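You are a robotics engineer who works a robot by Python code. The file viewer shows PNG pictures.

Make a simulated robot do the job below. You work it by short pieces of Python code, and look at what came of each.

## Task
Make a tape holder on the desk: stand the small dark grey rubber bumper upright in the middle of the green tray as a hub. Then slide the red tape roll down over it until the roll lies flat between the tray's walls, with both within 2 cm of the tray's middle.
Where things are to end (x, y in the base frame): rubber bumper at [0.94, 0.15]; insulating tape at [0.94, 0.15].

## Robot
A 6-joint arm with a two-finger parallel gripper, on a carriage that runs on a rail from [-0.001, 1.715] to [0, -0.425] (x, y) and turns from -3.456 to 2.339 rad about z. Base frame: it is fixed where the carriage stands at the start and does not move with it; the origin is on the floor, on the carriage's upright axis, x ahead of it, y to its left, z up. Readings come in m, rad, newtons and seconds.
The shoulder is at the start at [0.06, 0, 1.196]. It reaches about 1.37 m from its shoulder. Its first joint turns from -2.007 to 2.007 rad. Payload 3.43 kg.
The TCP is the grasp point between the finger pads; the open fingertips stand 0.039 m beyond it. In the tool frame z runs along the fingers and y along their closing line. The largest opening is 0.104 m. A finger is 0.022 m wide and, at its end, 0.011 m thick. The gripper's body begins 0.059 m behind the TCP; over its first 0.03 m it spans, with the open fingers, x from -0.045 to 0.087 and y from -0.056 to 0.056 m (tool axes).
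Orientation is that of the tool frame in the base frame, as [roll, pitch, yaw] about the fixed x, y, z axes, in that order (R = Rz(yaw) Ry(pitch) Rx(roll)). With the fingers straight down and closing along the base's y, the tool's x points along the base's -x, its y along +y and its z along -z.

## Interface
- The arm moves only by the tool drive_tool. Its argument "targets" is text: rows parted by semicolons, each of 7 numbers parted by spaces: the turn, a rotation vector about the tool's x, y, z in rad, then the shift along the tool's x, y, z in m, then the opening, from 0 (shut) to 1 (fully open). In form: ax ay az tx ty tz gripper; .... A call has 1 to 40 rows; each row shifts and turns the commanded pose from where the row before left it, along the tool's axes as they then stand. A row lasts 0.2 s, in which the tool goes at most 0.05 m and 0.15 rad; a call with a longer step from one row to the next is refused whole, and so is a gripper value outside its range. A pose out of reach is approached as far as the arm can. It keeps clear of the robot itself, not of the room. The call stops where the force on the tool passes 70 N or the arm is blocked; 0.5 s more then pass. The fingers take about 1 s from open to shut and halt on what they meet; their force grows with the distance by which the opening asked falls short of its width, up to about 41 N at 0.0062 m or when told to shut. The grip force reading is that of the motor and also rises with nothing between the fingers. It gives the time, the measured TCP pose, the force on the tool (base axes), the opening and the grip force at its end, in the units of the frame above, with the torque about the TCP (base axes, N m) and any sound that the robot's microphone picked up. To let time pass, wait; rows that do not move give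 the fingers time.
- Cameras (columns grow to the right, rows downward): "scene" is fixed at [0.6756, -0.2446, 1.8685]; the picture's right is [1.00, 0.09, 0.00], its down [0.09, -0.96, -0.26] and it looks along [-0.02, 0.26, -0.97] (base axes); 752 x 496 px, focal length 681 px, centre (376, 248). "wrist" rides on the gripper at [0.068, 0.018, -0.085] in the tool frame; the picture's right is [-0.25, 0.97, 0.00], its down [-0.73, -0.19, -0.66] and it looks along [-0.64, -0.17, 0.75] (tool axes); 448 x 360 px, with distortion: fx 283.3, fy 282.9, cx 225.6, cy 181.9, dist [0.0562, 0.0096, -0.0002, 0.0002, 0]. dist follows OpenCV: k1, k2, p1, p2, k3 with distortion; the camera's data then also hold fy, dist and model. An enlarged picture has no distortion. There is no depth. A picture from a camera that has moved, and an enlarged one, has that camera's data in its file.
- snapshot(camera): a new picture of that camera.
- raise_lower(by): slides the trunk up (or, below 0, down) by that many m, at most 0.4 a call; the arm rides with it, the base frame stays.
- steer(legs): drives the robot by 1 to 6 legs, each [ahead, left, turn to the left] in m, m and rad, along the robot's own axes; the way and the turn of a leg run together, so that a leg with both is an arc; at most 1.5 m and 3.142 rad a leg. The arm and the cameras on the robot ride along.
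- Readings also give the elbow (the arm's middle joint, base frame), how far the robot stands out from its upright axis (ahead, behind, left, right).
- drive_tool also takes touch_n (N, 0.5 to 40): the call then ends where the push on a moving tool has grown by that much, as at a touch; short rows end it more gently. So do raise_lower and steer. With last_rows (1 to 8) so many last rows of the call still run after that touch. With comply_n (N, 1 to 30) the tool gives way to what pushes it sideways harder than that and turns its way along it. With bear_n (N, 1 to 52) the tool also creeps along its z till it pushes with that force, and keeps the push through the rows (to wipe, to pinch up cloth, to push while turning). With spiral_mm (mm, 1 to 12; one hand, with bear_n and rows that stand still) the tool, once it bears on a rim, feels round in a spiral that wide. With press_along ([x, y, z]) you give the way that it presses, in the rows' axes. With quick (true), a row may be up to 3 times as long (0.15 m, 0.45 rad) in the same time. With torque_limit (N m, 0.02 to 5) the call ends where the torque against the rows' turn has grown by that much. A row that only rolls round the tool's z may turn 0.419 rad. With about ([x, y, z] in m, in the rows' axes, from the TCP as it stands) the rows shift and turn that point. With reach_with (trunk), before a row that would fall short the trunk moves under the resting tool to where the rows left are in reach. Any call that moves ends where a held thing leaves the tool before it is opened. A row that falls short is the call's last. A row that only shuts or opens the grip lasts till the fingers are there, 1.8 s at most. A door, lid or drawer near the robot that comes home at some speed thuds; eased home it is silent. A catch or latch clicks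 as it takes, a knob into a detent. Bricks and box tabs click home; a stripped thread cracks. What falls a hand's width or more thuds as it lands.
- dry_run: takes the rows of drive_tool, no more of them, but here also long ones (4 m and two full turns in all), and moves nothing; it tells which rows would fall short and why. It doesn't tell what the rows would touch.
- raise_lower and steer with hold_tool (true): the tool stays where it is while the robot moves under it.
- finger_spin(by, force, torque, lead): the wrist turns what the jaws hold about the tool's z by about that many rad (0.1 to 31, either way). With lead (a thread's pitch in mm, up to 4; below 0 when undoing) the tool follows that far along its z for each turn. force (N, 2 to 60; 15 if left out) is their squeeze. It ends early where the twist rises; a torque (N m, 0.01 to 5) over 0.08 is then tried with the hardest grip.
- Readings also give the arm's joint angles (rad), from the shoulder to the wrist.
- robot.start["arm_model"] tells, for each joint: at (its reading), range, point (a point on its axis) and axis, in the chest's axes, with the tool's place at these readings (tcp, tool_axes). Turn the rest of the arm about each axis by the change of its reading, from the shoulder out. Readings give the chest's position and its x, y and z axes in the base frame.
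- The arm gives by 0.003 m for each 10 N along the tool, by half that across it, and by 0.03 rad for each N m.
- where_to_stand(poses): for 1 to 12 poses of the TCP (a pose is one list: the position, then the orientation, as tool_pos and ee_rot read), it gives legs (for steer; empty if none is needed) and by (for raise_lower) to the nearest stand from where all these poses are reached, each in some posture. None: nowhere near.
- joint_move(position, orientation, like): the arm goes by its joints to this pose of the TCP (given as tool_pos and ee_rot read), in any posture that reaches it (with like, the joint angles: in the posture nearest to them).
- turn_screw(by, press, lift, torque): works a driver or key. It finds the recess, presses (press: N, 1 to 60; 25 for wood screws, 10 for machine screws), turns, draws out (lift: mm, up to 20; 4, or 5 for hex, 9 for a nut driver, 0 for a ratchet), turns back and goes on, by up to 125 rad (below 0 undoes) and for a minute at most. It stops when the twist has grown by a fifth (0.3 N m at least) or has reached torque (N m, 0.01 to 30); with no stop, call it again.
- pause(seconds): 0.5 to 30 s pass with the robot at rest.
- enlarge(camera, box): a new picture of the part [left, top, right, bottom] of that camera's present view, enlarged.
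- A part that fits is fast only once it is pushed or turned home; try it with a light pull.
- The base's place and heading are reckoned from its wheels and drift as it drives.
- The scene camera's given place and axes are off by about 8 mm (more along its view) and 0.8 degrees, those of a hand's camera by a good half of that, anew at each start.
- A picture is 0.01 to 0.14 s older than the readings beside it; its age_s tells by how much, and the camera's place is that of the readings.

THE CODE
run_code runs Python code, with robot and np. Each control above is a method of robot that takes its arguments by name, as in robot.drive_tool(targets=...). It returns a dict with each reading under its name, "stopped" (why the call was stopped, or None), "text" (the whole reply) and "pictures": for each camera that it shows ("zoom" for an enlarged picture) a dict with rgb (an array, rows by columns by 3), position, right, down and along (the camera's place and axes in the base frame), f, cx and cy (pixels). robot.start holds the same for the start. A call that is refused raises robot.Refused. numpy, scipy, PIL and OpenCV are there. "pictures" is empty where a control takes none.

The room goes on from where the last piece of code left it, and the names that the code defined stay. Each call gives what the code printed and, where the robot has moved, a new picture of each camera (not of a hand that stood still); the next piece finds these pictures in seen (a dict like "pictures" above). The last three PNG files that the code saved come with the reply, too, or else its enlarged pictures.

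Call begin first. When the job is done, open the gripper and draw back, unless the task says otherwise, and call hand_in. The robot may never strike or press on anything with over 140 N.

Request:
begin()

```text
The code runs in /workdir/runs/start0.
clock: 0.0
tool_pos: [0.3914, -0.044, 1.3145]
ee_rot: [-3.14, -0.006, 3.02]
ft_force: [0.6, 0.2, 0.0]
torque: [-0.02, 0.02, 0.06]
width: 0.1038
grip_force: 0.0
joint angles: [0.133, -0.007, 0.0, 2.56, -0.002, 0.593, -0.009]
elbow: [0.1007, -0.0043, 1.8872]
trunk travel left (down, up): [-0.811, 0.179]
robot x, y, heading: [0.0008, -0.0018, 0.002]
stands out: [0.457, 0.292, 1.945, 0.655]
chest position: [-0.0009, 0.0006, 1.1948]
chest axes: [[1.0, 0.0, 0.0], [0.0, 1.0, 0.0], [0.0, 0.0, 1.0]]
at 0 s; pictures: scene, wrist
```

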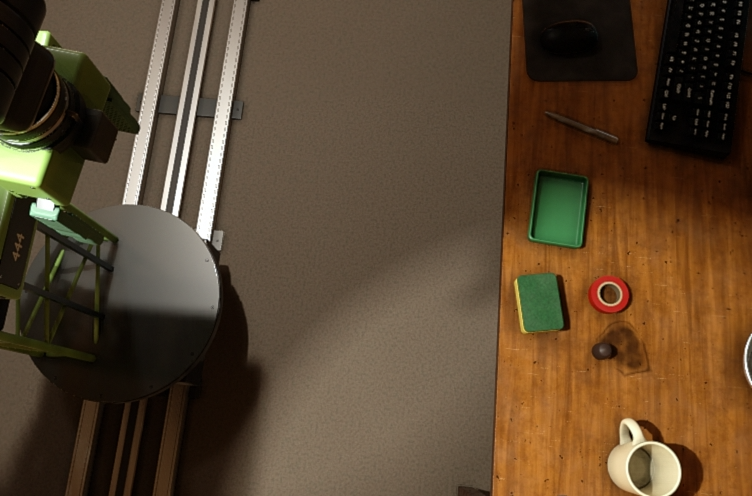

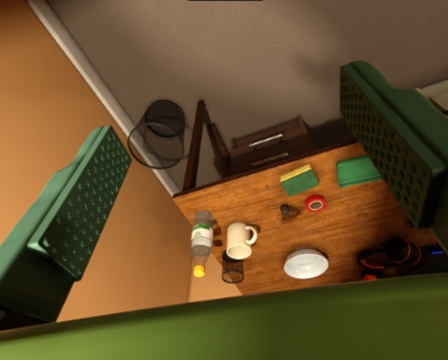

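```python
print({k:v for k,v in robot.start.items() if k not in('pictures','text')})
for c,p in robot.start['pictures'].items():
    print(c,{k:v for k,v in p.items() if k!='rgb'})
r=robot.enlarge(camera='scene',box=[500,150,680,390])
r2=robot.enlarge(camera='scene',box=[570,260,660,380])
r3=robot.enlarge(camera='wrist',box=[260,140,400,240])
```

```text
{'stopped': None, 'clock': 0.0, 'tool_pos': [0.3914, -0.044, 1.3145], 'ee_rot': [-3.14, -0.006, 3.02], 'ft_force': [0.6, 0.2, 0.0], 'torque': [-0.02, 0.02, 0.06], 'width': 0.1038, 'grip_force': 0.0, 'joint angles': [0.133, -0.007, 0.0, 2.56, -0.002, 0.593, -0.009], 'elbow': [0.1007, -0.0043, 1.8872], 'trunk travel left (down, up)': [-0.811, 0.179], 'robot x, y, heading': [0.0008, -0.0018, 0.002], 'stands out': [0.457, 0.292, 1.945, 0.655], 'chest position': [-0.0009, 0.0006, 1.1948], 'chest axes': [[1.0, 0.0, 0.0], [0.0, 1.0, 0.0], [0.0, 0.0, 1.0]], 'arm_model': {'at': [0.1323, -0.00716, 0.0, 2.56005, -0.00244, 0.59341, -0.00785], 'range': [[-1.95477, 1.95477], [-0.31416, 2.70526], [0.0, 0.0], [0.03491, 2.56563], [-2.86234, 2.86234], [-2.00713, 2.00713], [-3.00197, 3.00197]], 'point': [[0.06, 0.0, -0.1], [0.06, 0.0, 0.0], [0.0585, 0.0002, 0.207], [0.1011, -0.0055, 0.6903], [0.2204, -0.0213, 0.5937], [0.3926, -0.0442, 0.3335], [0.3923, -0.0443, 0.2635]], 'axis': [[0.0, 0.0, -1.0], [0.1319, 0.9913, 0.0], [0.0, 0.0, 0.0], [0.1319, 0.9913, 0.0], [0.5504, -0.0732, -0.8317], [0.1298, 0.9915, -0.0014], [-0.0049, -0.0007, -1.0]], 'slides': [False, False, False, False, False, False, False], 'tcp': [0.3915, -0.0444, 0.119], 'tool_axes': [[-0.9925, 0.122, 0.0048], [0.122, 0.9925, -0.0013], [-0.0049, -0.0007, -1.0]]}}
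scene {'position': array([ 0.6756, -0.2446,  1.8685]), 'right': array([0.9961, 0.0885, 0.    ]), 'down': array([ 0.0854, -0.9618, -0.2599]), 'along': array([-0.023 ,  0.2589, -0.9656]), 'f': 681.4, 'cx': 376.0, 'cy': 248.0, 'age_s': 0.083}
wrist {'position': array([ 0.3253, -0.0194,  1.4007]), 'right': array([ 0.3683,  0.9297, -0.0033]), 'down': array([ 0.7045, -0.2769,  0.6534]), 'along': array([ 0.6066, -0.243 , -0.7571]), 'f': 283.3, 'cx': 225.6, 'cy': 181.9, 'fy': 282.9, 'dist': array([ 0.0562,  0.0096, -0.0002,  0.0002,  0.    ]), 'model': 'radial', 'age_s': 0.085}
at 0 s; pictures: 002_zoom.png, 003_zoom.png, 004_zoom.png
```

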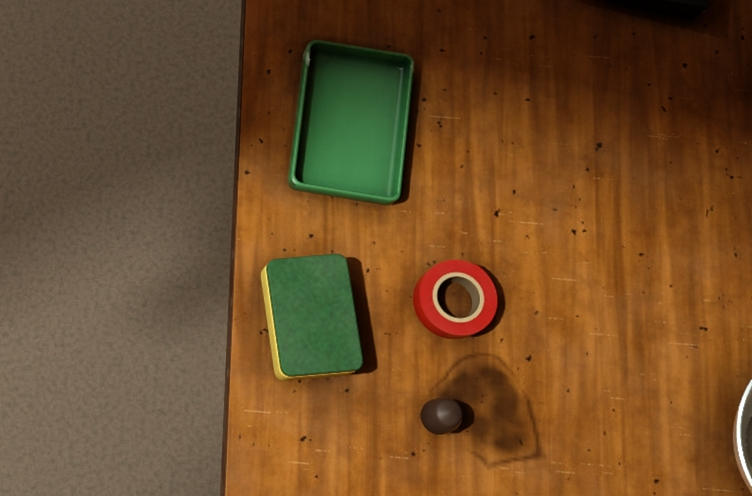

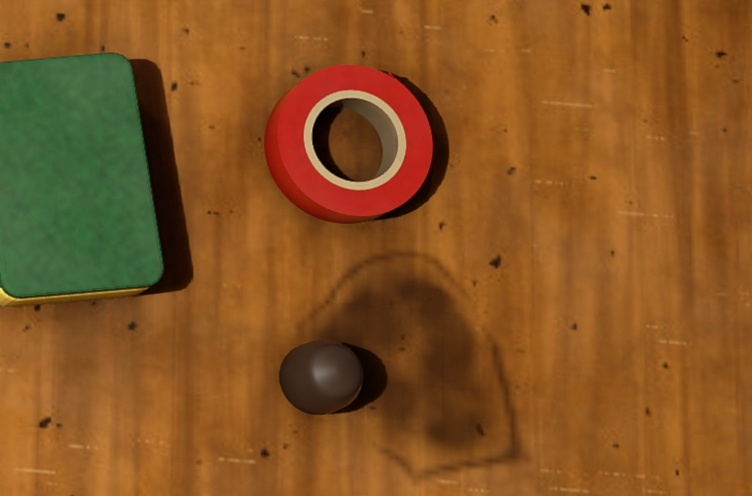

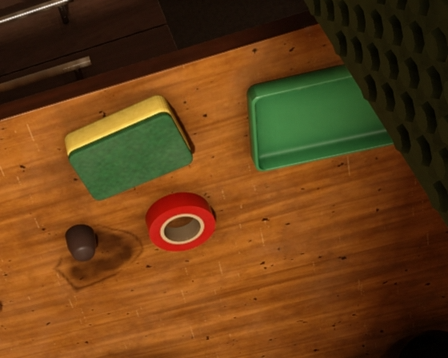

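```python
import cv2
from scipy.spatial.transform import Rotation as Rot
from PIL import Image
def ray(p,u,v):
    if 'dist' in p and p.get('dist') is not None and np.any(p['dist']):
        K=np.array([[p['f'],0,p['cx']],[0,p.get('fy',p['f']),p['cy']],[0,0,1.]])
        x,y=cv2.undistortPoints(np.array([[[u,v]]],float),K,np.array(p['dist'],float))[0,0]
    else:
        x=(u-p['cx'])/p['f'];y=(v-p['cy'])/p.get('fy',p['f'])
    d=x*np.array(p['right'])+y*np.array(p['down'])+np.array(p['along'])
    return np.array(p['position'],float),d/np.linalg.norm(d)
def onz(p,u,v,z):
    o,d=ray(p,u,v);return o+d*(z-o[2])/d[2]
def tri(rays):
    A=np.zeros((3,3));b=np.zeros(3)
    for o,d in rays:
        M=np.eye(3)-np.outer(d,d);A+=M;b+=M@o
    x=np.linalg.solve(A,b)
    return x,[float(np.linalg.norm(np.cross(x-o,d))) for o,d in rays]
def proj(p,X):
    X=np.atleast_2d(X)-np.array(p['position'])
    x=X@np.array(p['right']);y=X@np.array(p['down']);z=X@np.array(p['along'])
    x=x/z;y=y/z
    if p.get('dist') is not None:
        k1,k2,p1,p2,k3=p['dist'];r2=x*x+y*y;s=1+k1*r2+k2*r2*r2+k3*r2**3
        x,y=x*s+2*p1*x*y+p2*(r2+2*x*x),y*s+p1*(r2+2*y*y)+2*p2*x*y
    return np.c_[x*p['f']+p['cx'],y*p.get('fy',p['f'])+p['cy']]
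zs=r['pictures']['zoom'];zs2=r2['pictures']['zoom'];zw=r3['pictures']['zoom']
for p in (zs,zs2,zw):print({k:v for k,v in p.items() if k!='rgb'})
print('roll top',tri([ray(zs2,355,140),ray(zw,182,229)]))
print('bumper',tri([ray(zs2,322,377),ray(zw,82,243)]))
print('tray corner',tri([ray(zs,398,203),ray(zw,259,169)]))
print('tray corner',tri([ray(zs,291,188),ray(zw,250,89)]))
print('spot',tri([ray(zs2,517,455),ray(zw,77,288)]))
```

```text
{'position': array([ 0.6756, -0.2446,  1.8685]), 'right': array([0.9961, 0.0885, 0.    ]), 'down': array([ 0.0854, -0.9618, -0.2599]), 'along': array([-0.023 ,  0.2589, -0.9656]), 'f': 1408.2, 'cx': -25.1, 'cy': 202.5, 'age_s': 0.083}
{'position': array([ 0.6756, -0.2446,  1.8685]), 'right': array([0.9961, 0.0885, 0.    ]), 'down': array([ 0.0854, -0.9618, -0.2599]), 'along': array([-0.023 ,  0.2589, -0.9656]), 'f': 2816.3, 'cx': -611.9, 'cy': -49.6, 'age_s': 0.083}
{'position': array([ 0.3253, -0.0194,  1.4007]), 'right': array([ 0.3683,  0.9297, -0.0033]), 'down': array([ 0.7045, -0.2769,  0.6534]), 'along': array([ 0.6066, -0.243 , -0.7571]), 'f': 930.7, 'cx': -112.7, 'cy': 152.6, 'age_s': 0.085}
roll top (array([1.04327936, 0.00840002, 0.75385743]), [0.0015826714448923342, 0.001582671444892359])
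bumper (array([ 1.03114506, -0.08806772,  0.75017295]), [0.0021992852366552254, 0.0021992852366551335])
tray corner (array([0.99725616, 0.08803313, 0.74514791]), [0.0009058470768676522, 0.000905847076867586])
tray corner (array([0.91162651, 0.09633967, 0.73013651]), [0.00031512745946731294, 0.0003151274594673874])
spot (array([ 1.11225408, -0.1108293 ,  0.73698733]), [0.0028018717138094855, 0.0028018717138093194])
at 0 s; pictures: none, as the robot has not moved
```

```python
S={'last':robot.start,'g':1.0}
def Rof(rpy): return Rot.from_euler('xyz',rpy).as_matrix()
def pose():
    l=S['last'];return np.array(l['tool_pos']),Rof(l['ee_rot'])
def Rdown(yaw=0,pitch=0):
    # yaw: about base z; pitch>0 tilts the fingers toward the robot (camera looks more straight down)
    return Rot.from_euler('z',yaw).as_matrix()@Rot.from_euler('y',pitch).as_matrix()@np.diag([-1.,1,-1])
def rows_to(p1,R1,g,step=0.04,astep=0.12,p0=None,R0=None,ease=True):
    if p0 is None:p0,R0=pose()
    p1=np.array(p1,float)
    rv=Rot.from_matrix(R0.T@R1).as_rotvec();d=p1-p0
    n=int(max(1,np.ceil(np.linalg.norm(d)/step),np.ceil(np.linalg.norm(rv)/astep)))
    w=np.ones(n)
    if ease and n>=3: w=np.r_[0.4,np.ones(n),0.4]
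    w=w/w.sum();rows=[];R=R0.copy()
    for k in w:
        rows.append(list(rv*k)+list(R.T@d*k)+[g]);R=R@Rot.from_rotvec(rv*k).as_matrix()
    return rows
def txt(rows):return '; '.join(' '.join('%.6f'%x for x in r) for r in rows)
def show(r):
    print({k:r.get(k) for k in('stopped','clock','tool_pos','ee_rot','ft_force','torque','width','grip_force')})
    for l in r['text'].split('\n'):
        if any(s in l.lower() for s in('sound','short','heard','thud','click')):print('!!',l)
def drive(rows,**k):
    r=robot.drive_tool(targets=txt(rows),**k);S['last']=r;S['g']=rows[-1][6];show(r);return r
def goto(p,R=None,g=None,step=0.04,**k):
    if R is None:R=pose()[1]
    if g is None:g=S['g']
    return drive(rows_to(p,R,g,step),**k)
rows=rows_to([0.88,0.0,1.0],Rdown(0,0.3),1.0)
print(robot.dry_run(targets=txt(rows))['text'])
```

```text
every row is in reach
at 0 s; pictures: scene, wrist
```

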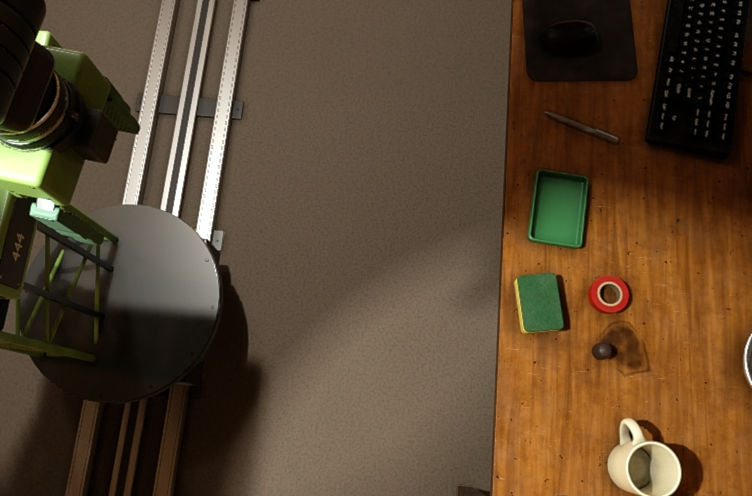

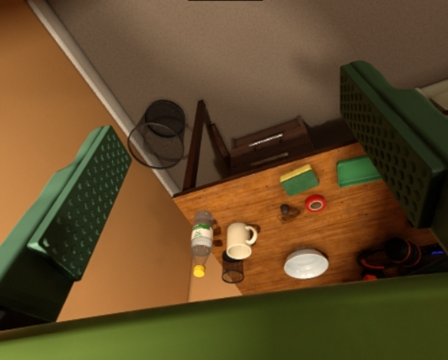

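```python
scene0=robot.start['pictures']['scene']
r=goto([0.88,0.04,1.0],Rdown(0,0.0),1.0)
print(r['text'])
V={}
V['a']=r['pictures']['wrist'] if 'wrist' in r['pictures'] else robot.snapshot(camera='wrist')['pictures']['wrist']
```

```text
{'stopped': None, 'clock': 4.0, 'tool_pos': [0.8818, 0.0384, 0.9996], 'ee_rot': [-3.138, -0.001, 3.14], 'ft_force': [0.0, 0.2, 0.8], 'torque': [0.0, 0.03, 0.0], 'width': 0.1038, 'grip_force': 0.0}
clock: 4.0
tool_pos: [0.8818, 0.0384, 0.9996]
ee_rot: [-3.138, -0.001, 3.14]
ft_force: [0.0, 0.2, 0.8]
torque: [0.0, 0.03, 0.0]
width: 0.1038
grip_force: 0.0
joint angles: [-0.049, 0.885, 0.0, 1.761, -0.005, 0.497, 0.054]
elbow: [0.6217, 0.0266, 1.5972]
joints allow a turn about the tool's z of: [2.967, -2.967]
trunk travel left (down, up): [-0.811, 0.179]
robot x, y, heading: [0.0008, -0.0018, 0.002]
stands out: [0.943, 0.292, 1.945, 0.655]
chest position: [-0.0011, 0.0006, 1.1949]
chest axes: [[1.0, 0.0, 0.0002], [0.0, 1.0, 0.0], [-0.0002, 0.0, 1.0]]
at 4 s; pictures: scene, wrist
```

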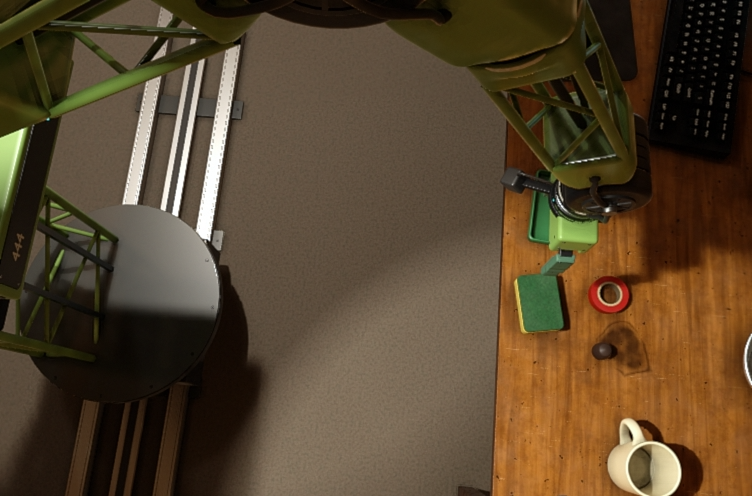

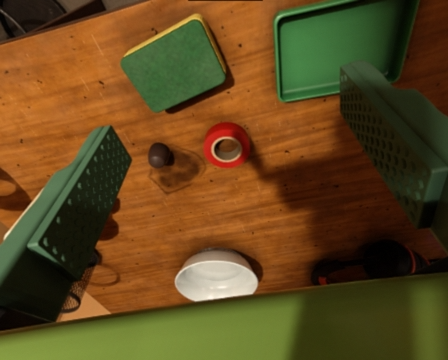

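```python
def zoom(box,cam='wrist'):
    return robot.enlarge(camera=cam,box=[int(round(b)) for b in box])['pictures']['zoom']
def zoom_at(X,half,cam='wrist',p=None):
    if p is None:p=robot.snapshot(camera=cam)['pictures'][cam]
    u,v=proj(p,X)[0];H,W=p['rgb'].shape[:2]
    hw=half*W/H
    u=np.clip(u,hw,W-hw);v=np.clip(v,half,H-half)
    return zoom([u-hw,v-half,u+hw,v+half],cam)
def save(p,name,s=2):
    im=Image.fromarray(p['rgb'] if isinstance(p,dict) else p);im.resize((im.width*s,im.height*s),Image.BICUBIC).save(name)
roll=np.array([1.043,0.008,0.745]);bump=np.array([1.031,-0.088,0.745]);tray=np.array([0.945,0.15,0.74])
V['a_roll']=zoom_at(roll,35);V['a_bump']=zoom_at(bump,30);V['a_tray']=zoom([260,0,430,125])
r=goto([0.95,-0.03,0.86],Rdown(0,0.0),1.0)
V['b']=robot.snapshot(camera='wrist')['pictures']['wrist']
V['b_roll']=zoom_at(roll,50);V['b_bump']=zoom_at(bump,32)
save(V['b_roll'],'b_roll.png');save(V['b_bump'],'b_bump.png');save(V['a_tray'],'a_tray.png')
```

```text
{'stopped': None, 'clock': 5.8, 'tool_pos': [0.9485, -0.0282, 0.8586], 'ee_rot': [-3.14, -0.001, 3.14], 'ft_force': [0.2, 0.0, 0.4], 'torque': [0.01, -0.01, 0.04], 'width': 0.1038, 'grip_force': 0.1}
at 6 s; pictures: scene, wrist, b_roll.png, b_bump.png, a_tray.png
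```

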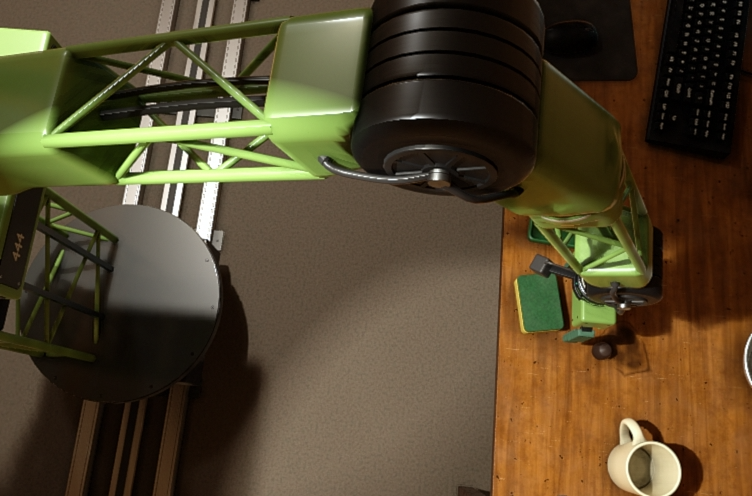

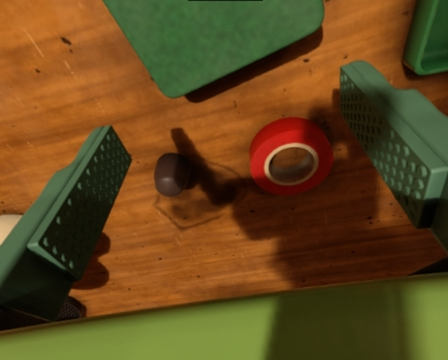

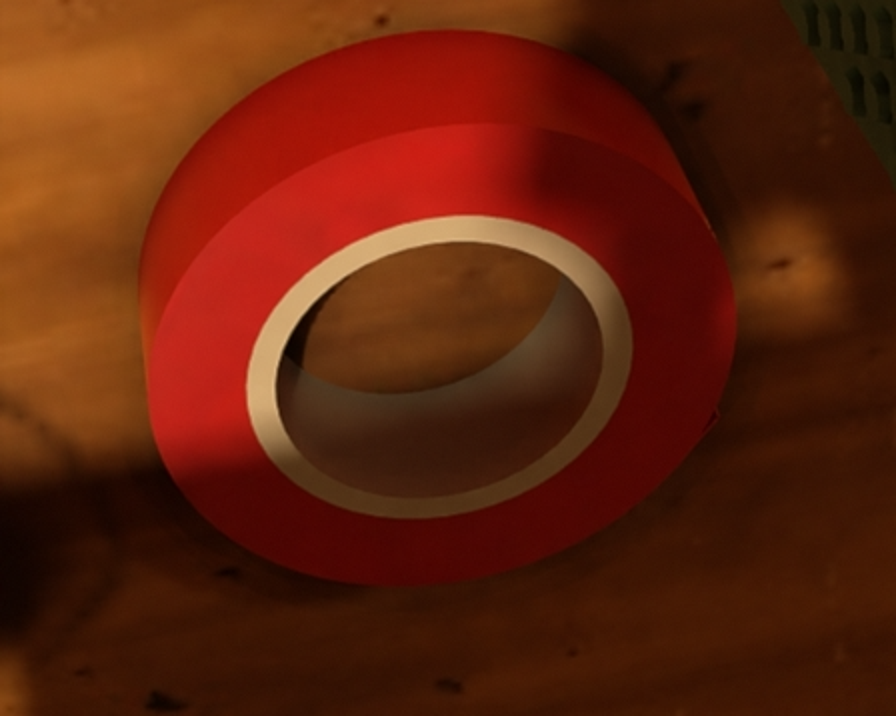

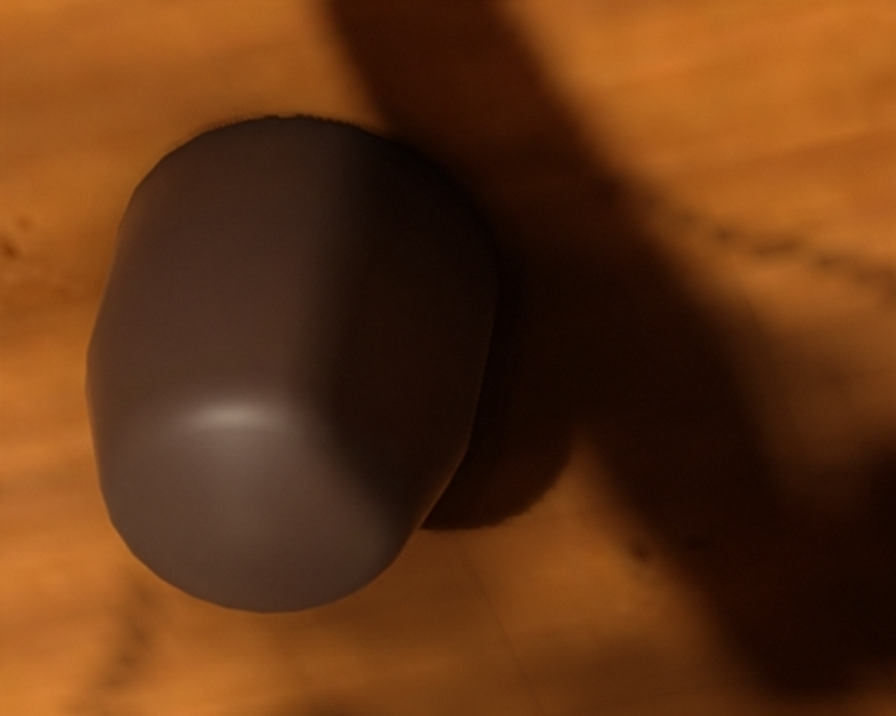

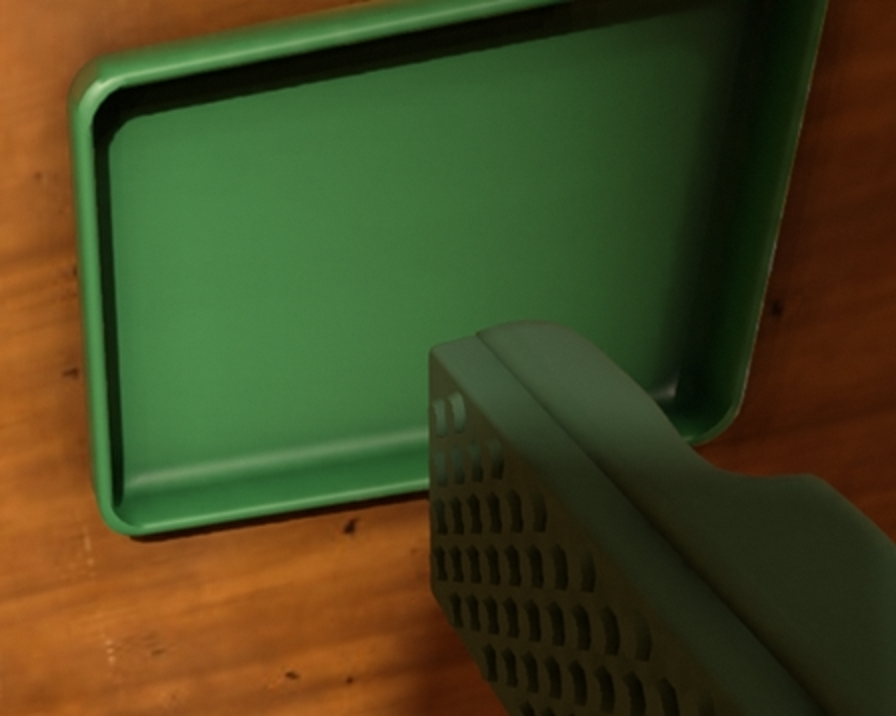

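```python
def grab(name):
    p=robot.snapshot(camera='wrist')['pictures']['wrist'];V[name]=p;P[name]=pose();return p
P={}
P['b']=pose();P['a']=(np.array([0.8818,0.0384,0.9996]),Rof([-3.138,-0.001,3.14]))
goto([1.0,-0.07,0.90],Rdown(1.2,0.0));grab('c')
V['c_roll']=zoom_at(roll,50);V['c_bump']=zoom_at(bump,32)
goto([1.0,0.03,0.90],Rdown(-1.2,0.0));grab('d')
V['d_roll']=zoom_at(roll,50);V['d_bump']=zoom_at(bump,32)
goto([0.90,0.15,0.90],Rdown(0,0.2));grab('e')
V['e_tray']=zoom_at(tray,85)
def tile(ps,name,n=2):
    ims=[p['rgb'] if isinstance(p,dict) else p for p in ps]
    while len(ims)%n:ims.append(np.zeros_like(ims[0]))
    Image.fromarray(np.vstack([np.hstack(ims[i:i+n]) for i in range(0,len(ims),n)])).save(name)
tile([V[k] for k in('c','c_roll','c_bump','d','d_roll','d_bump')],'t.png',3);save(V['e_tray'],'e_tray.png')
```

```text
{'stopped': None, 'clock': 8.8, 'tool_pos': [0.9989, -0.0709, 0.9039], 'ee_rot': [3.14, 0.0, -1.939], 'ft_force': [0.4, -0.1, 0.8], 'torque': [0.02, 0.03, -0.01], 'width': 0.1038, 'grip_force': 0.1}
{'stopped': None, 'clock': 13.9, 'tool_pos': [1.0009, 0.03, 0.8978], 'ee_rot': [3.134, -0.003, 1.941], 'ft_force': [-0.3, 0.0, -0.7], 'torque': [0.04, -0.04, 0.0], 'width': 0.1038, 'grip_force': 0.1}
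{'stopped': None, 'clock': 16.9, 'tool_pos': [0.8996, 0.1496, 0.9001], 'ee_rot': [-3.141, -0.196, -3.138], 'ft_force': [-0.1, 0.3, -0.5], 'torque': [0.0, 0.0, -0.02], 'width': 0.1038, 'grip_force': 0.1}
Traceback (most recent call last):
  File "code6", line 16, in <module>
    tile([V[k] for k in('c','c_roll','c_bump','d','d_roll','d_bump')],'t.png',3);save(V['e_tray'],'e_tray.png')
    ~~~~^^^^^^^^^^^^^^^^^^^^^^^^^^^^^^^^^^^^^^^^^^^^^^^^^^^^^^^^^^^^^^^^^^^^^^^^
  File "code6", line 15, in tile
    Image.fromarray(np.vstack([np.hstack(ims[i:i+n]) for i in range(0,len(ims),n)])).save(name)
                               ~~~~~~~~~^^^^^^^^^^^^
ValueError: all the input array dimensions except for the concatenation axis must match exactly, but along dimension 0, the array at index 0 has size 360 and the array at index 1 has size 358
at 17 s; pictures: scene, wrist, 031_zoom.png, 033_zoom.png, 037_zoom.png
```

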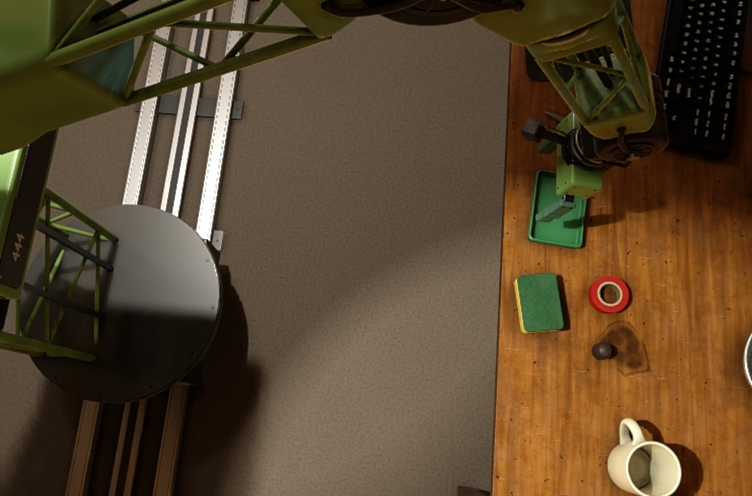

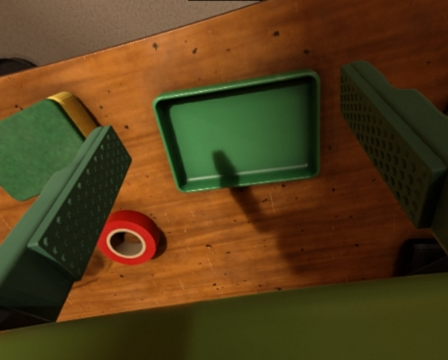

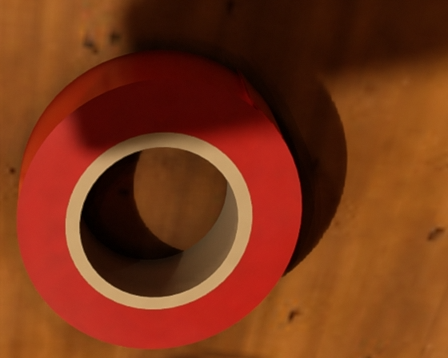

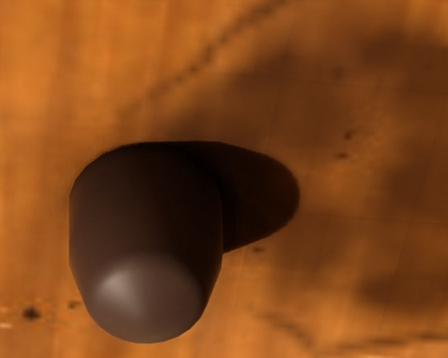

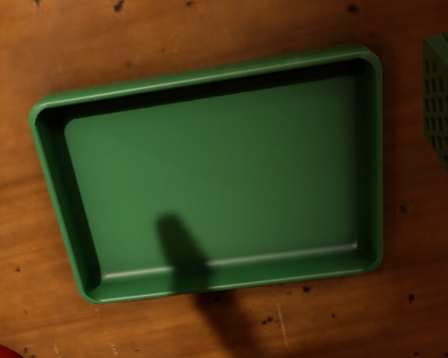

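```python
from scipy.optimize import least_squares
def tile(ps,name,n=2):
    ims=[p['rgb'] if isinstance(p,dict) else p for p in ps]
    H=max(i.shape[0] for i in ims);W=max(i.shape[1] for i in ims)
    out=np.zeros((H*int(np.ceil(len(ims)/n)),W*n,3),np.uint8)
    for k,i in enumerate(ims):out[H*(k//n):H*(k//n)+i.shape[0],W*(k%n):W*(k%n)+i.shape[1]]=i
    Image.fromarray(out).save(name)
def core_edge(p):
    im=p['rgb'].astype(float)+3
    ratio=im[...,1]/im[...,0]
    red=(cv2.GaussianBlur(ratio,(0,0),1)<0.42)&(im[...,0]>25)
    red=(cv2.GaussianBlur(im[...,1]/im[...,0],(0,0),1)<0.33)
    cs,h=cv2.findContours(red.astype(np.uint8),cv2.RETR_CCOMP,cv2.CHAIN_APPROX_NONE)
    holes=[c for c,hh in zip(cs,h[0]) if hh[3]>=0]
    c=max(holes,key=cv2.contourArea)[:,0].astype(float)
    return c
ims=[];E={}
for k in 'abcd':
    p=V[k+'_roll'];c=core_edge(p);E[k]=c
    im=p['rgb'].copy();im[c[:,1].astype(int),c[:,0].astype(int)]=[0,255,255];ims.append(im)
    print(k,cv2.fitEllipse(c.astype(np.float32)))
tile(ims,'t.png',2)
tile([V[k+'_bump'] for k in 'abcd'],'t2.png',2)
print(tri([ray(V[k+'_roll'],*cv2.fitEllipse(E[k].astype(np.float32))[0]) for k in 'abcd']))
```

```text
a ((193.14959716796875, 179.53370666503906), (133.0385284423828, 159.15003967285156), 90.82019805908203)
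b ((219.07427978515625, 182.81057739257812), (149.79615783691406, 198.34535217285156), 74.69105529785156)
c ((267.9142761230469, 169.49986267089844), (140.27700805664062, 166.291748046875), 81.04206848144531)
d ((158.1865997314453, 220.66043090820312), (177.2533416748047, 193.3743896484375), 66.52215576171875)
(array([1.02681762, 0.00360989, 0.76442335]), [0.0010912845842487656, 0.0011691194615780565, 0.0016287544493807237, 0.0007669889235320359])
at 17 s; pictures: t.png, t2.png
```

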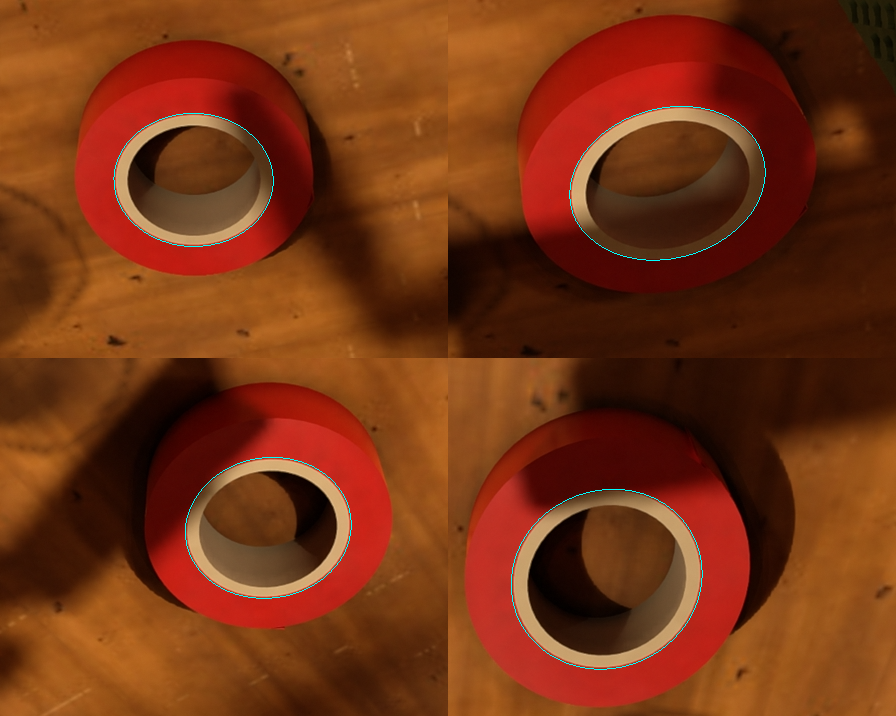

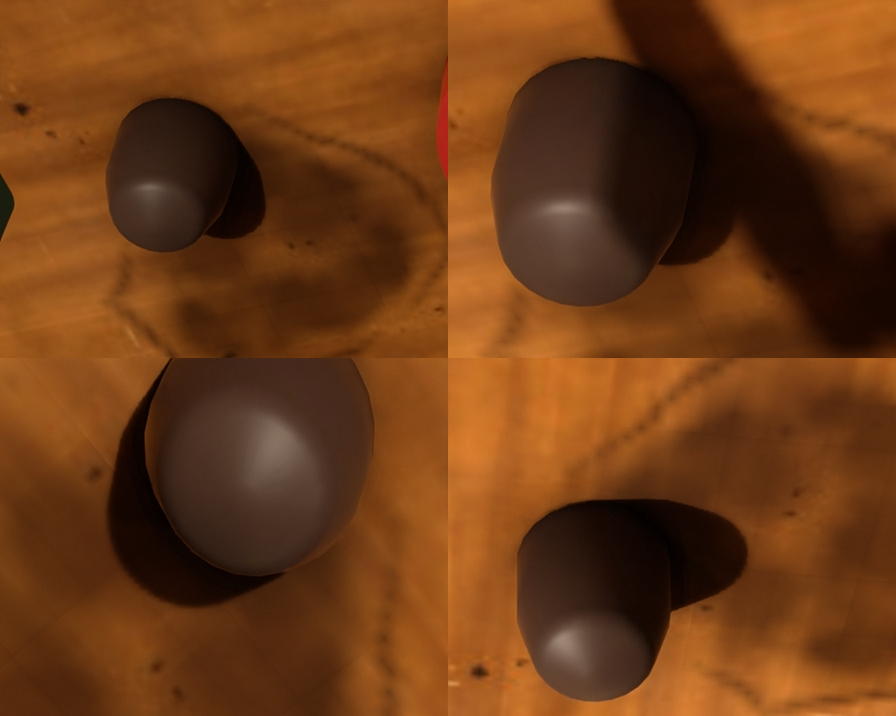

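```python
def corr(p,c):
    # c: 3 shift (camera axes), 3 rotvec (camera axes)
    Rc=np.array([p['right'],p['down'],p['along']]).T
    U,_,Wt=np.linalg.svd(Rc);Rc=U@Wt
    q=dict(p);q['position']=np.array(p['position'])+Rc@c[:3]
    R2=Rc@Rot.from_rotvec(c[3:]).as_matrix()
    q['right'],q['down'],q['along']=R2.T
    return q
def rect(p,z,x0=0.88,x1=1.2,y0=-0.2,y1=0.28,res=0.0005):
    xs=np.arange(x0,x1,res);ys=np.arange(y1,y0,-res)
    X,Y=np.meshgrid(xs,ys);W=np.c_[X.ravel(),Y.ravel(),np.full(X.size,z)]
    uv=proj(p,W).astype(np.float32)
    dep=(W-p['position'])@p['along'];uv[dep<0.02]=-1
    return cv2.remap(p['rgb'],uv[:,0].reshape(X.shape),uv[:,1].reshape(X.shape),cv2.INTER_CUBIC)
tile([rect(V[k],0.745) for k in 'abcde']+[rect(scene0,0.745)],'t.png',3)
```

```text
at 17 s; pictures: t.png
```

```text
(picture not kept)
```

```python
spots=[dict(a=(373,394),b=(372,396),c=(373,395),d=(365,397),e=(380,404)),
dict(a=(426,638),b=(424,639),c=(422,640),d=(422,638),e=(432,646)),
dict(a=(59,805),b=(55,807),d=(56,810)),
dict(a=(532,885),b=(538,888),c=(530,887),d=(527,886)),
dict(a=(60,462),b=(54,461),e=(73,470)),
dict(a=(505,415),b=(509,409),c=(503,413),d=(497,416),e=(512,425)),
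dict(a=(548,257),c=(549,251),e=(557,264))]
RI={k:cv2.GaussianBlur(rect(V[k],0.745)[...,0].astype(float),(0,0),2)/(1+cv2.GaussianBlur(rect(V[k],0.745)[...,0].astype(float),(0,0),7)) for k in 'abcde'}
obs=[]
for i,s in enumerate(spots):
    for k,(u,v) in s.items():
        w=RI[k][v-4:v+5,u-4:u+5];j=np.unravel_index(w.argmin(),w.shape);uu,vv=u-4+j[1],v-4+j[0]
        obs.append((i,k,proj(V[k],[0.88+uu*0.0005,0.28-vv*0.0005,0.745])[0]))
def res(x):
    c=x[:6];zd=x[6];rc=x[7:11];pts=x[11:].reshape(-1,2);out=[]
    Q={k:corr(V[k],c) for k in 'abcde'}
    for i,k,uv in obs:out+=list((proj(Q[k],[*pts[i],zd])[0]-uv)/0.7)
    for k in 'abcd':
        q=corr(V[k+'_roll'],c)
        for u,v in E[k][::len(E[k])//12]:
            X=onz(q,u,v,rc[2]);out.append((np.linalg.norm(X[:2]-rc[:2])-rc[3])/0.0005)
    out+=list(c[:3]/0.004)+list(c[3:]/0.007)
    return np.array(out)
x0=np.r_[np.zeros(6),0.745,1.027,0.004,0.764,0.02,np.array([[0.88+list(s.values())[0][0]*.0005,0.28-list(s.values())[0][1]*.0005] for s in spots]).ravel()]
sol=least_squares(res,x0,loss='soft_l1',x_scale=0.001)
np.set_printoptions(precision=4,suppress=True)
print(sol.x[:11],np.std(sol.fun));print(np.sqrt(np.diag(np.linalg.inv(sol.jac.T@sol.jac)))[:11])
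C=sol.x[:6];ZD=sol.x[6];RC=sol.x[7:11]
print(sol.fun[:len(obs)*2].reshape(-1,2).T)
q=corr(V['b_roll'],C)
for nm,uv in dict(inL=(277,392),inR=(603,345),outL=(148,380),outR=(736,315),outB=(400,586),outT=(480,124),inT=(465,241),inB=(415,497)).items():
    X=onz(q,uv[0]/2,uv[1]/2,RC[2]);print(nm,np.linalg.norm(X[:2]-RC[:2]))
X=onz(q,450/2,30/2,ZD);print('bottom',np.linalg.norm(X[:2]-RC[:2]))
```

```text
[ 0.0032  0.0023  0.0053 -0.0001 -0.0146  0.0162  0.7531  1.0266  0.0019
  0.7723  0.0205] 1.105194742209408
[0.0005 0.0031 0.0036 0.0016 0.0021 0.004  0.0051 0.0002 0.0002 0.005
 0.0001]
[[-0.8817  3.092   1.0203  6.5166 -0.3234  0.2277 -0.3865  0.1847  0.0479
   0.3313  1.9139 -0.297   0.6475  0.6406 -0.2269 -0.1415  0.8248  0.3786
   0.4118 -1.9515 -0.6429 -1.5311  0.0311  0.0065 -0.147  -0.7732  0.6945
   0.1048]
 [-0.4151 -3.2165 -0.4486  1.0248  0.7846 -0.2102 -0.4873  0.0486  0.249
   0.8667  1.0461 -0.993   0.5876 -0.6338 -1.0796 -0.1457  0.1247 -2.1378
   1.6913 -4.6616 -0.2813 -0.2465  0.0497 -1.0985  1.0543 -0.2493  0.3647
   0.8395]]
inL 0.016609249722032933
inR 0.017379488483291336
outL 0.03024993242013564
outR 0.030835906331833605
outB 0.03100138718240834
outT 0.030200089018590608
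inT 0.016781087852576898
inB 0.01732047853317812
bottom 0.029835265508755846
at 17 s; pictures: none, as the robot has not moved
```

```python
p0,R0=pose()
zl=zoom([80,105,155,165]);zr=zoom([315,55,390,115])
def draw(p,pts,col=(0,255,255),im=None,s=2,line=False):
    if im is None:im=cv2.resize(p['rgb'],None,fx=s,fy=s,interpolation=cv2.INTER_CUBIC)
    uv=proj(p,pts)*s+(s-1)/2
    if line: cv2.polylines(im,[np.round(uv*16).astype(np.int32)],False,col,1,cv2.LINE_AA,4)
    else:
        for u,v in uv:cv2.circle(im,(int(round(u)),int(round(v))),3,col,-1)
    return im
tips=np.array([[sx*0.011,sy*0.0519,0.039] for sx in(1,-1) for sy in (1,-1)])@R0.T+p0
ims=[]
for z in(zl,zr):
    im=draw(z,tips);im=draw(corr(z,C),tips,(255,0,255),im);ims.append(im)
tile(ims,'t.png',2)
```

```text
at 17 s; pictures: t.png
```

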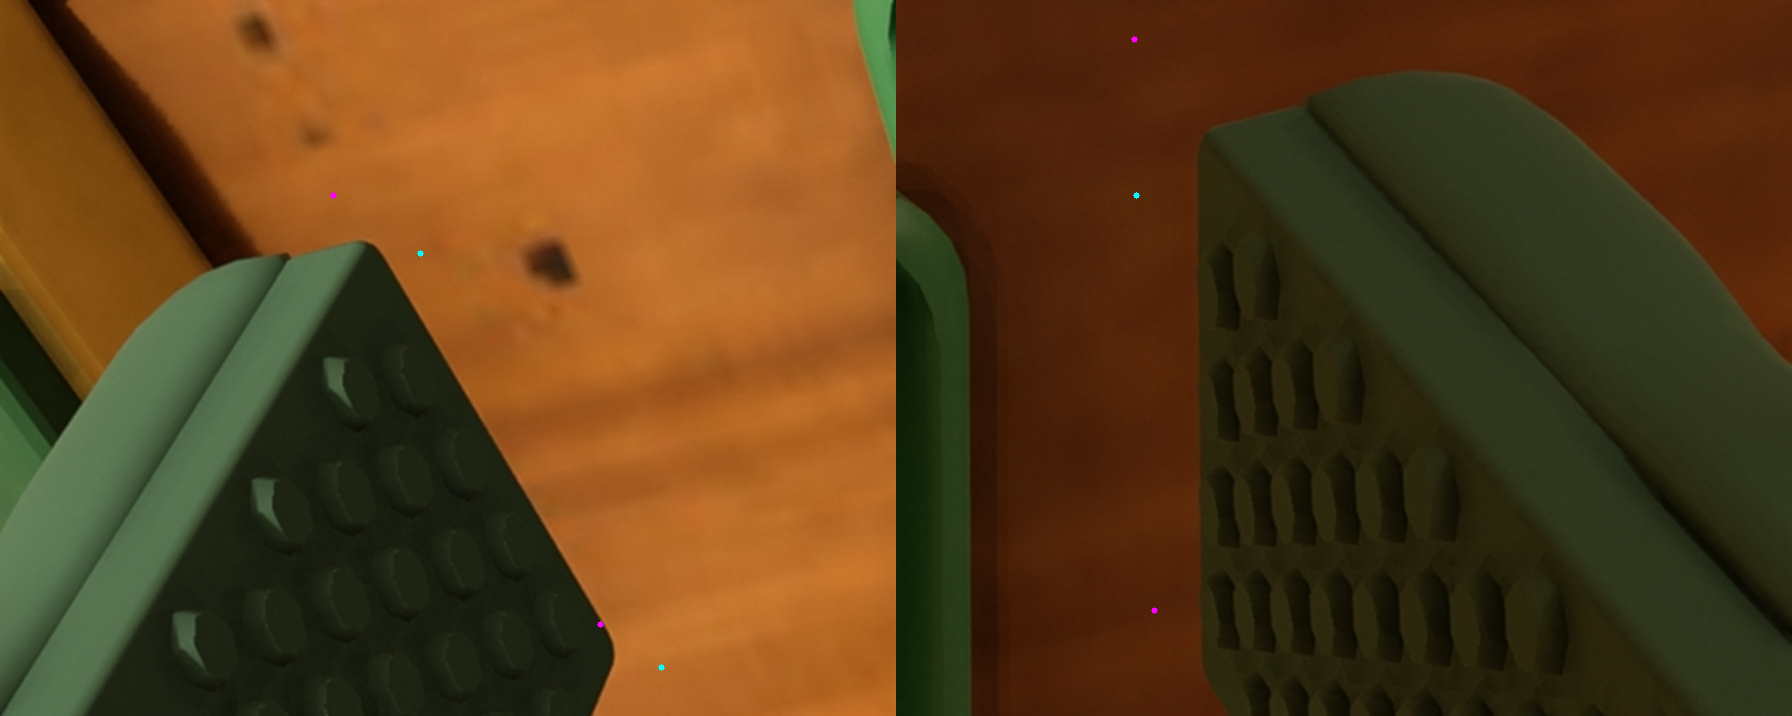

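```python
fo=[(zl,(372,241),(1,-1)),(zl,(618,657),(-1,-1)),(zr,(304,130),(1,1)),(zr,(306,677),(-1,1))]
pe,Re=p0.copy(),R0.copy()
def res2(x):
    out=list(res(x[:-3]));hw,hg,tz=x[-3:]
    for z,uv,(sx,sy) in fo:
        out+=list((proj(corr(z,x[:6]),pe+Re@np.array([sx*hw,sy*hg,tz]))[0]-np.array(uv)/2)/3)
    out+=[(hw-0.011)/0.0003,(hg-0.0525)/0.0005,(tz-0.039)/0.0007]
    return np.array(out)
obs=[o for o in obs if o[0]!=0]
sol=least_squares(res2,np.r_[x0,0.011,0.0525,0.039],loss='soft_l1',x_scale=0.001)
print(sol.x[:11],sol.x[-3:],np.std(sol.fun),sol.fun[-17:])
C=sol.x[:6];ZD=sol.x[6];RC=sol.x[7:11]
# bumper silhouettes (tile px)
sil={'a':[(168,98),(130,108),(113,143),(106,180),(112,220),(133,243),(165,252),(196,241)],
'b':[(144,58),(95,67),(66,96),(55,140),(43,185),(52,245),(80,285),(135,305),(185,290),(208,265)],
'c':[(145,75),(158,140),(190,190),(258,217),(325,192),(356,160),(374,85),(368,35)],
'd':[(70,215),(72,195),(100,157),(150,142),(70,260),(85,305),(105,330),(143,342),(185,330),(208,300),(222,255)]}
def bump_pts(b,n=60):
    x,y,r,h1,r2,h=b;t=np.linspace(0,2*np.pi,n)
    return np.vstack([np.c_[x+rr*np.cos(t),y+rr*np.sin(t),np.full(n,ZD+hh)] for rr,hh in((r,0),(r,h1),(r2,h))])
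def resb(b):
    out=[]
    for k,s in sil.items():
        hull=cv2.convexHull(proj(corr(V[k+'_bump'],C),bump_pts(b)).astype(np.float32))
        out+=[cv2.pointPolygonTest(hull,(float(u),float(v)),True) for u,v in s]
    return np.array(out)
sb=least_squares(resb,[1.017,-0.094,0.014,0.018,0.01,0.028],diff_step=None,x_scale=0.001,jac=lambda b:np.array([(resb(b+e*1e-4)-resb(b-e*1e-4))/2e-4 for e in np.eye(6)]).T)
print('bumper',sb.x,np.std(sb.fun));B=sb.x
tile([draw(corr(V[k+'_bump'],C),bump_pts(B),s=1,line=True) for k in 'abcd'],'t2.png',2)
save(V['e_tray'],'e_tray.png')
```

```text
[ 0.0008 -0.0001  0.0069  0.0018 -0.0059  0.0081  0.748   1.0267  0.002
  0.767   0.0207] [0.0106 0.0517 0.0391] 1.1255502393148844 [ 0.1979 -0.017   1.7134  0.2556 -0.8415  1.1543 -1.9449  0.6232 -0.7204
  0.8857 -1.3567 -1.0865 -0.5554 -0.5656 -1.2723 -1.5967  0.1682]
bumper [ 1.0161 -0.0927  0.014   0.0154  0.0108  0.0265] 2.9780759014064313
at 17 s; pictures: t2.png, e_tray.png
```

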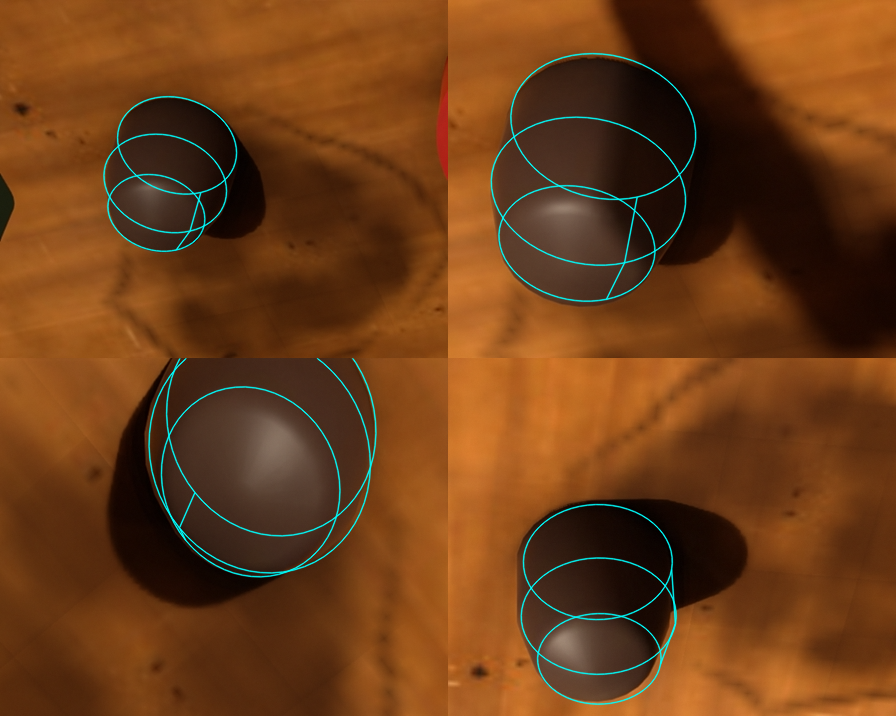

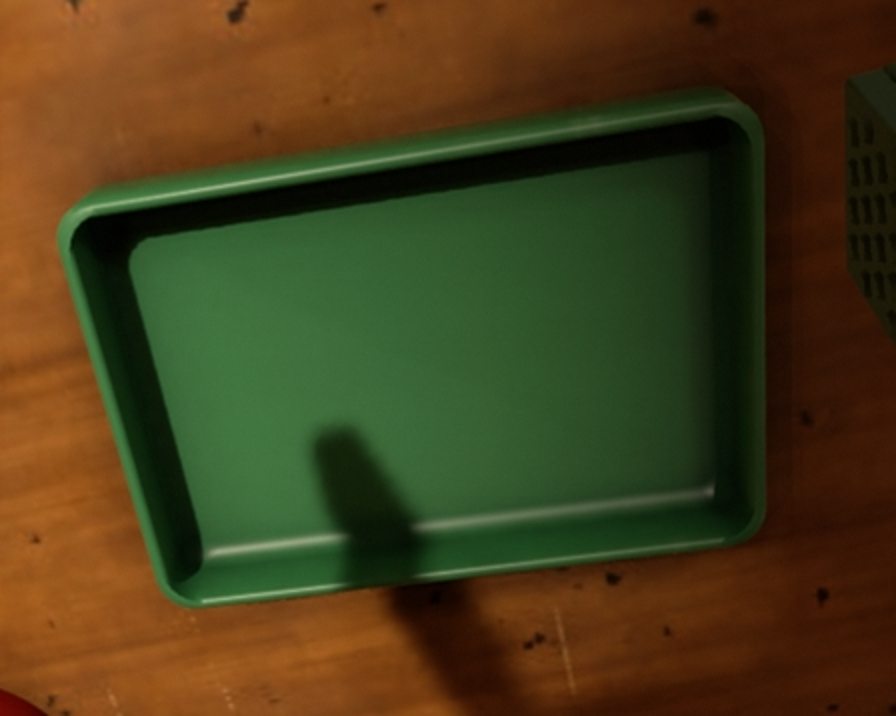

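```python
qe=corr(V['e_tray'],C);qa=corr(V['a_tray'],C)
print(tri([ray(qe,178/2,597/2),ray(qa,114/2,526/2)]))
print(tri([ray(qe,70/2,222/2),ray(qa,90/2,96/2)]))
print(tri([ray(qe,755/2,532/2),ray(qa,728/2,428/2)]))
for z in(0.765,0.77):
    cs=np.array([onz(qe,u/2,v/2,z) for u,v in[(52,213),(765,101),(765,541),(172,610)]])
    print(cs,cs.mean(0),np.linalg.norm(cs-np.roll(cs,1,0),axis=1),np.arctan2(*(cs[1]-cs[0]+cs[2]-cs[3])[[0,1]]))
```

```text
(array([0.9757, 0.0812, 0.768 ]), [0.00029104075642451743, 0.0002910407564242134])
(array([0.8931, 0.0886, 0.7679]), [0.00010142497839918952, 0.00010142497839937145])
(array([0.9838, 0.2028, 0.7747]), [0.00033415244415169225, 0.00033415244415157044])
[[0.8913 0.0849 0.765 ]
 [0.9037 0.2145 0.765 ]
 [0.9919 0.2061 0.765 ]
 [0.9799 0.0776 0.765 ]] [0.9417 0.1458 0.765 ] [0.089  0.1302 0.0885 0.1291] 0.09434541615453002
[[0.8904 0.0867 0.77  ]
 [0.9026 0.2135 0.77  ]
 [0.9888 0.2053 0.77  ]
 [0.9771 0.0796 0.77  ]] [0.9398 0.1463 0.77  ] [0.087  0.1273 0.0865 0.1262] 0.09434541615453032
at 17 s; pictures: none, as the robot has not moved
```

```python
YAW=-0.094;RG=Rdown(YAW,0)
goto([B[0],B[1],0.90],RG,0.5)
goto([B[0],B[1],0.84],RG,0.5,step=0.02)
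robot.pause(seconds=0.5)
p=grab('f');p0,R0=pose();w=S['last']['width']
z=zoom([150,40,330,185]);V['f_z']=z
tips=np.array([[sx*0.0106,sy*w/2,0.039] for sx in(1,-1) for sy in (1,-1)])@R0.T+p0
im=draw(corr(z,C),tips,(255,0,255));im=draw(corr(z,C),bump_pts(B),im=im,line=True);save(im,'t.png',1)
```

```text
{'stopped': None, 'clock': 19.3, 'tool_pos': [1.0165, -0.0918, 0.9012], 'ee_rot': [-3.139, -0.006, 3.046], 'ft_force': [0.4, 0.0, 0.4], 'torque': [0.0, 0.0, -0.02], 'width': 0.0519, 'grip_force': 0.1}
{'stopped': None, 'clock': 20.8, 'tool_pos': [1.0176, -0.0926, 0.84], 'ee_rot': [3.141, 0.0, 3.048], 'ft_force': [0.8, 0.3, 0.2], 'torque': [0.02, 0.02, 0.01], 'width': 0.0519, 'grip_force': 0.0}
at 21 s; pictures: scene, wrist, t.png
```

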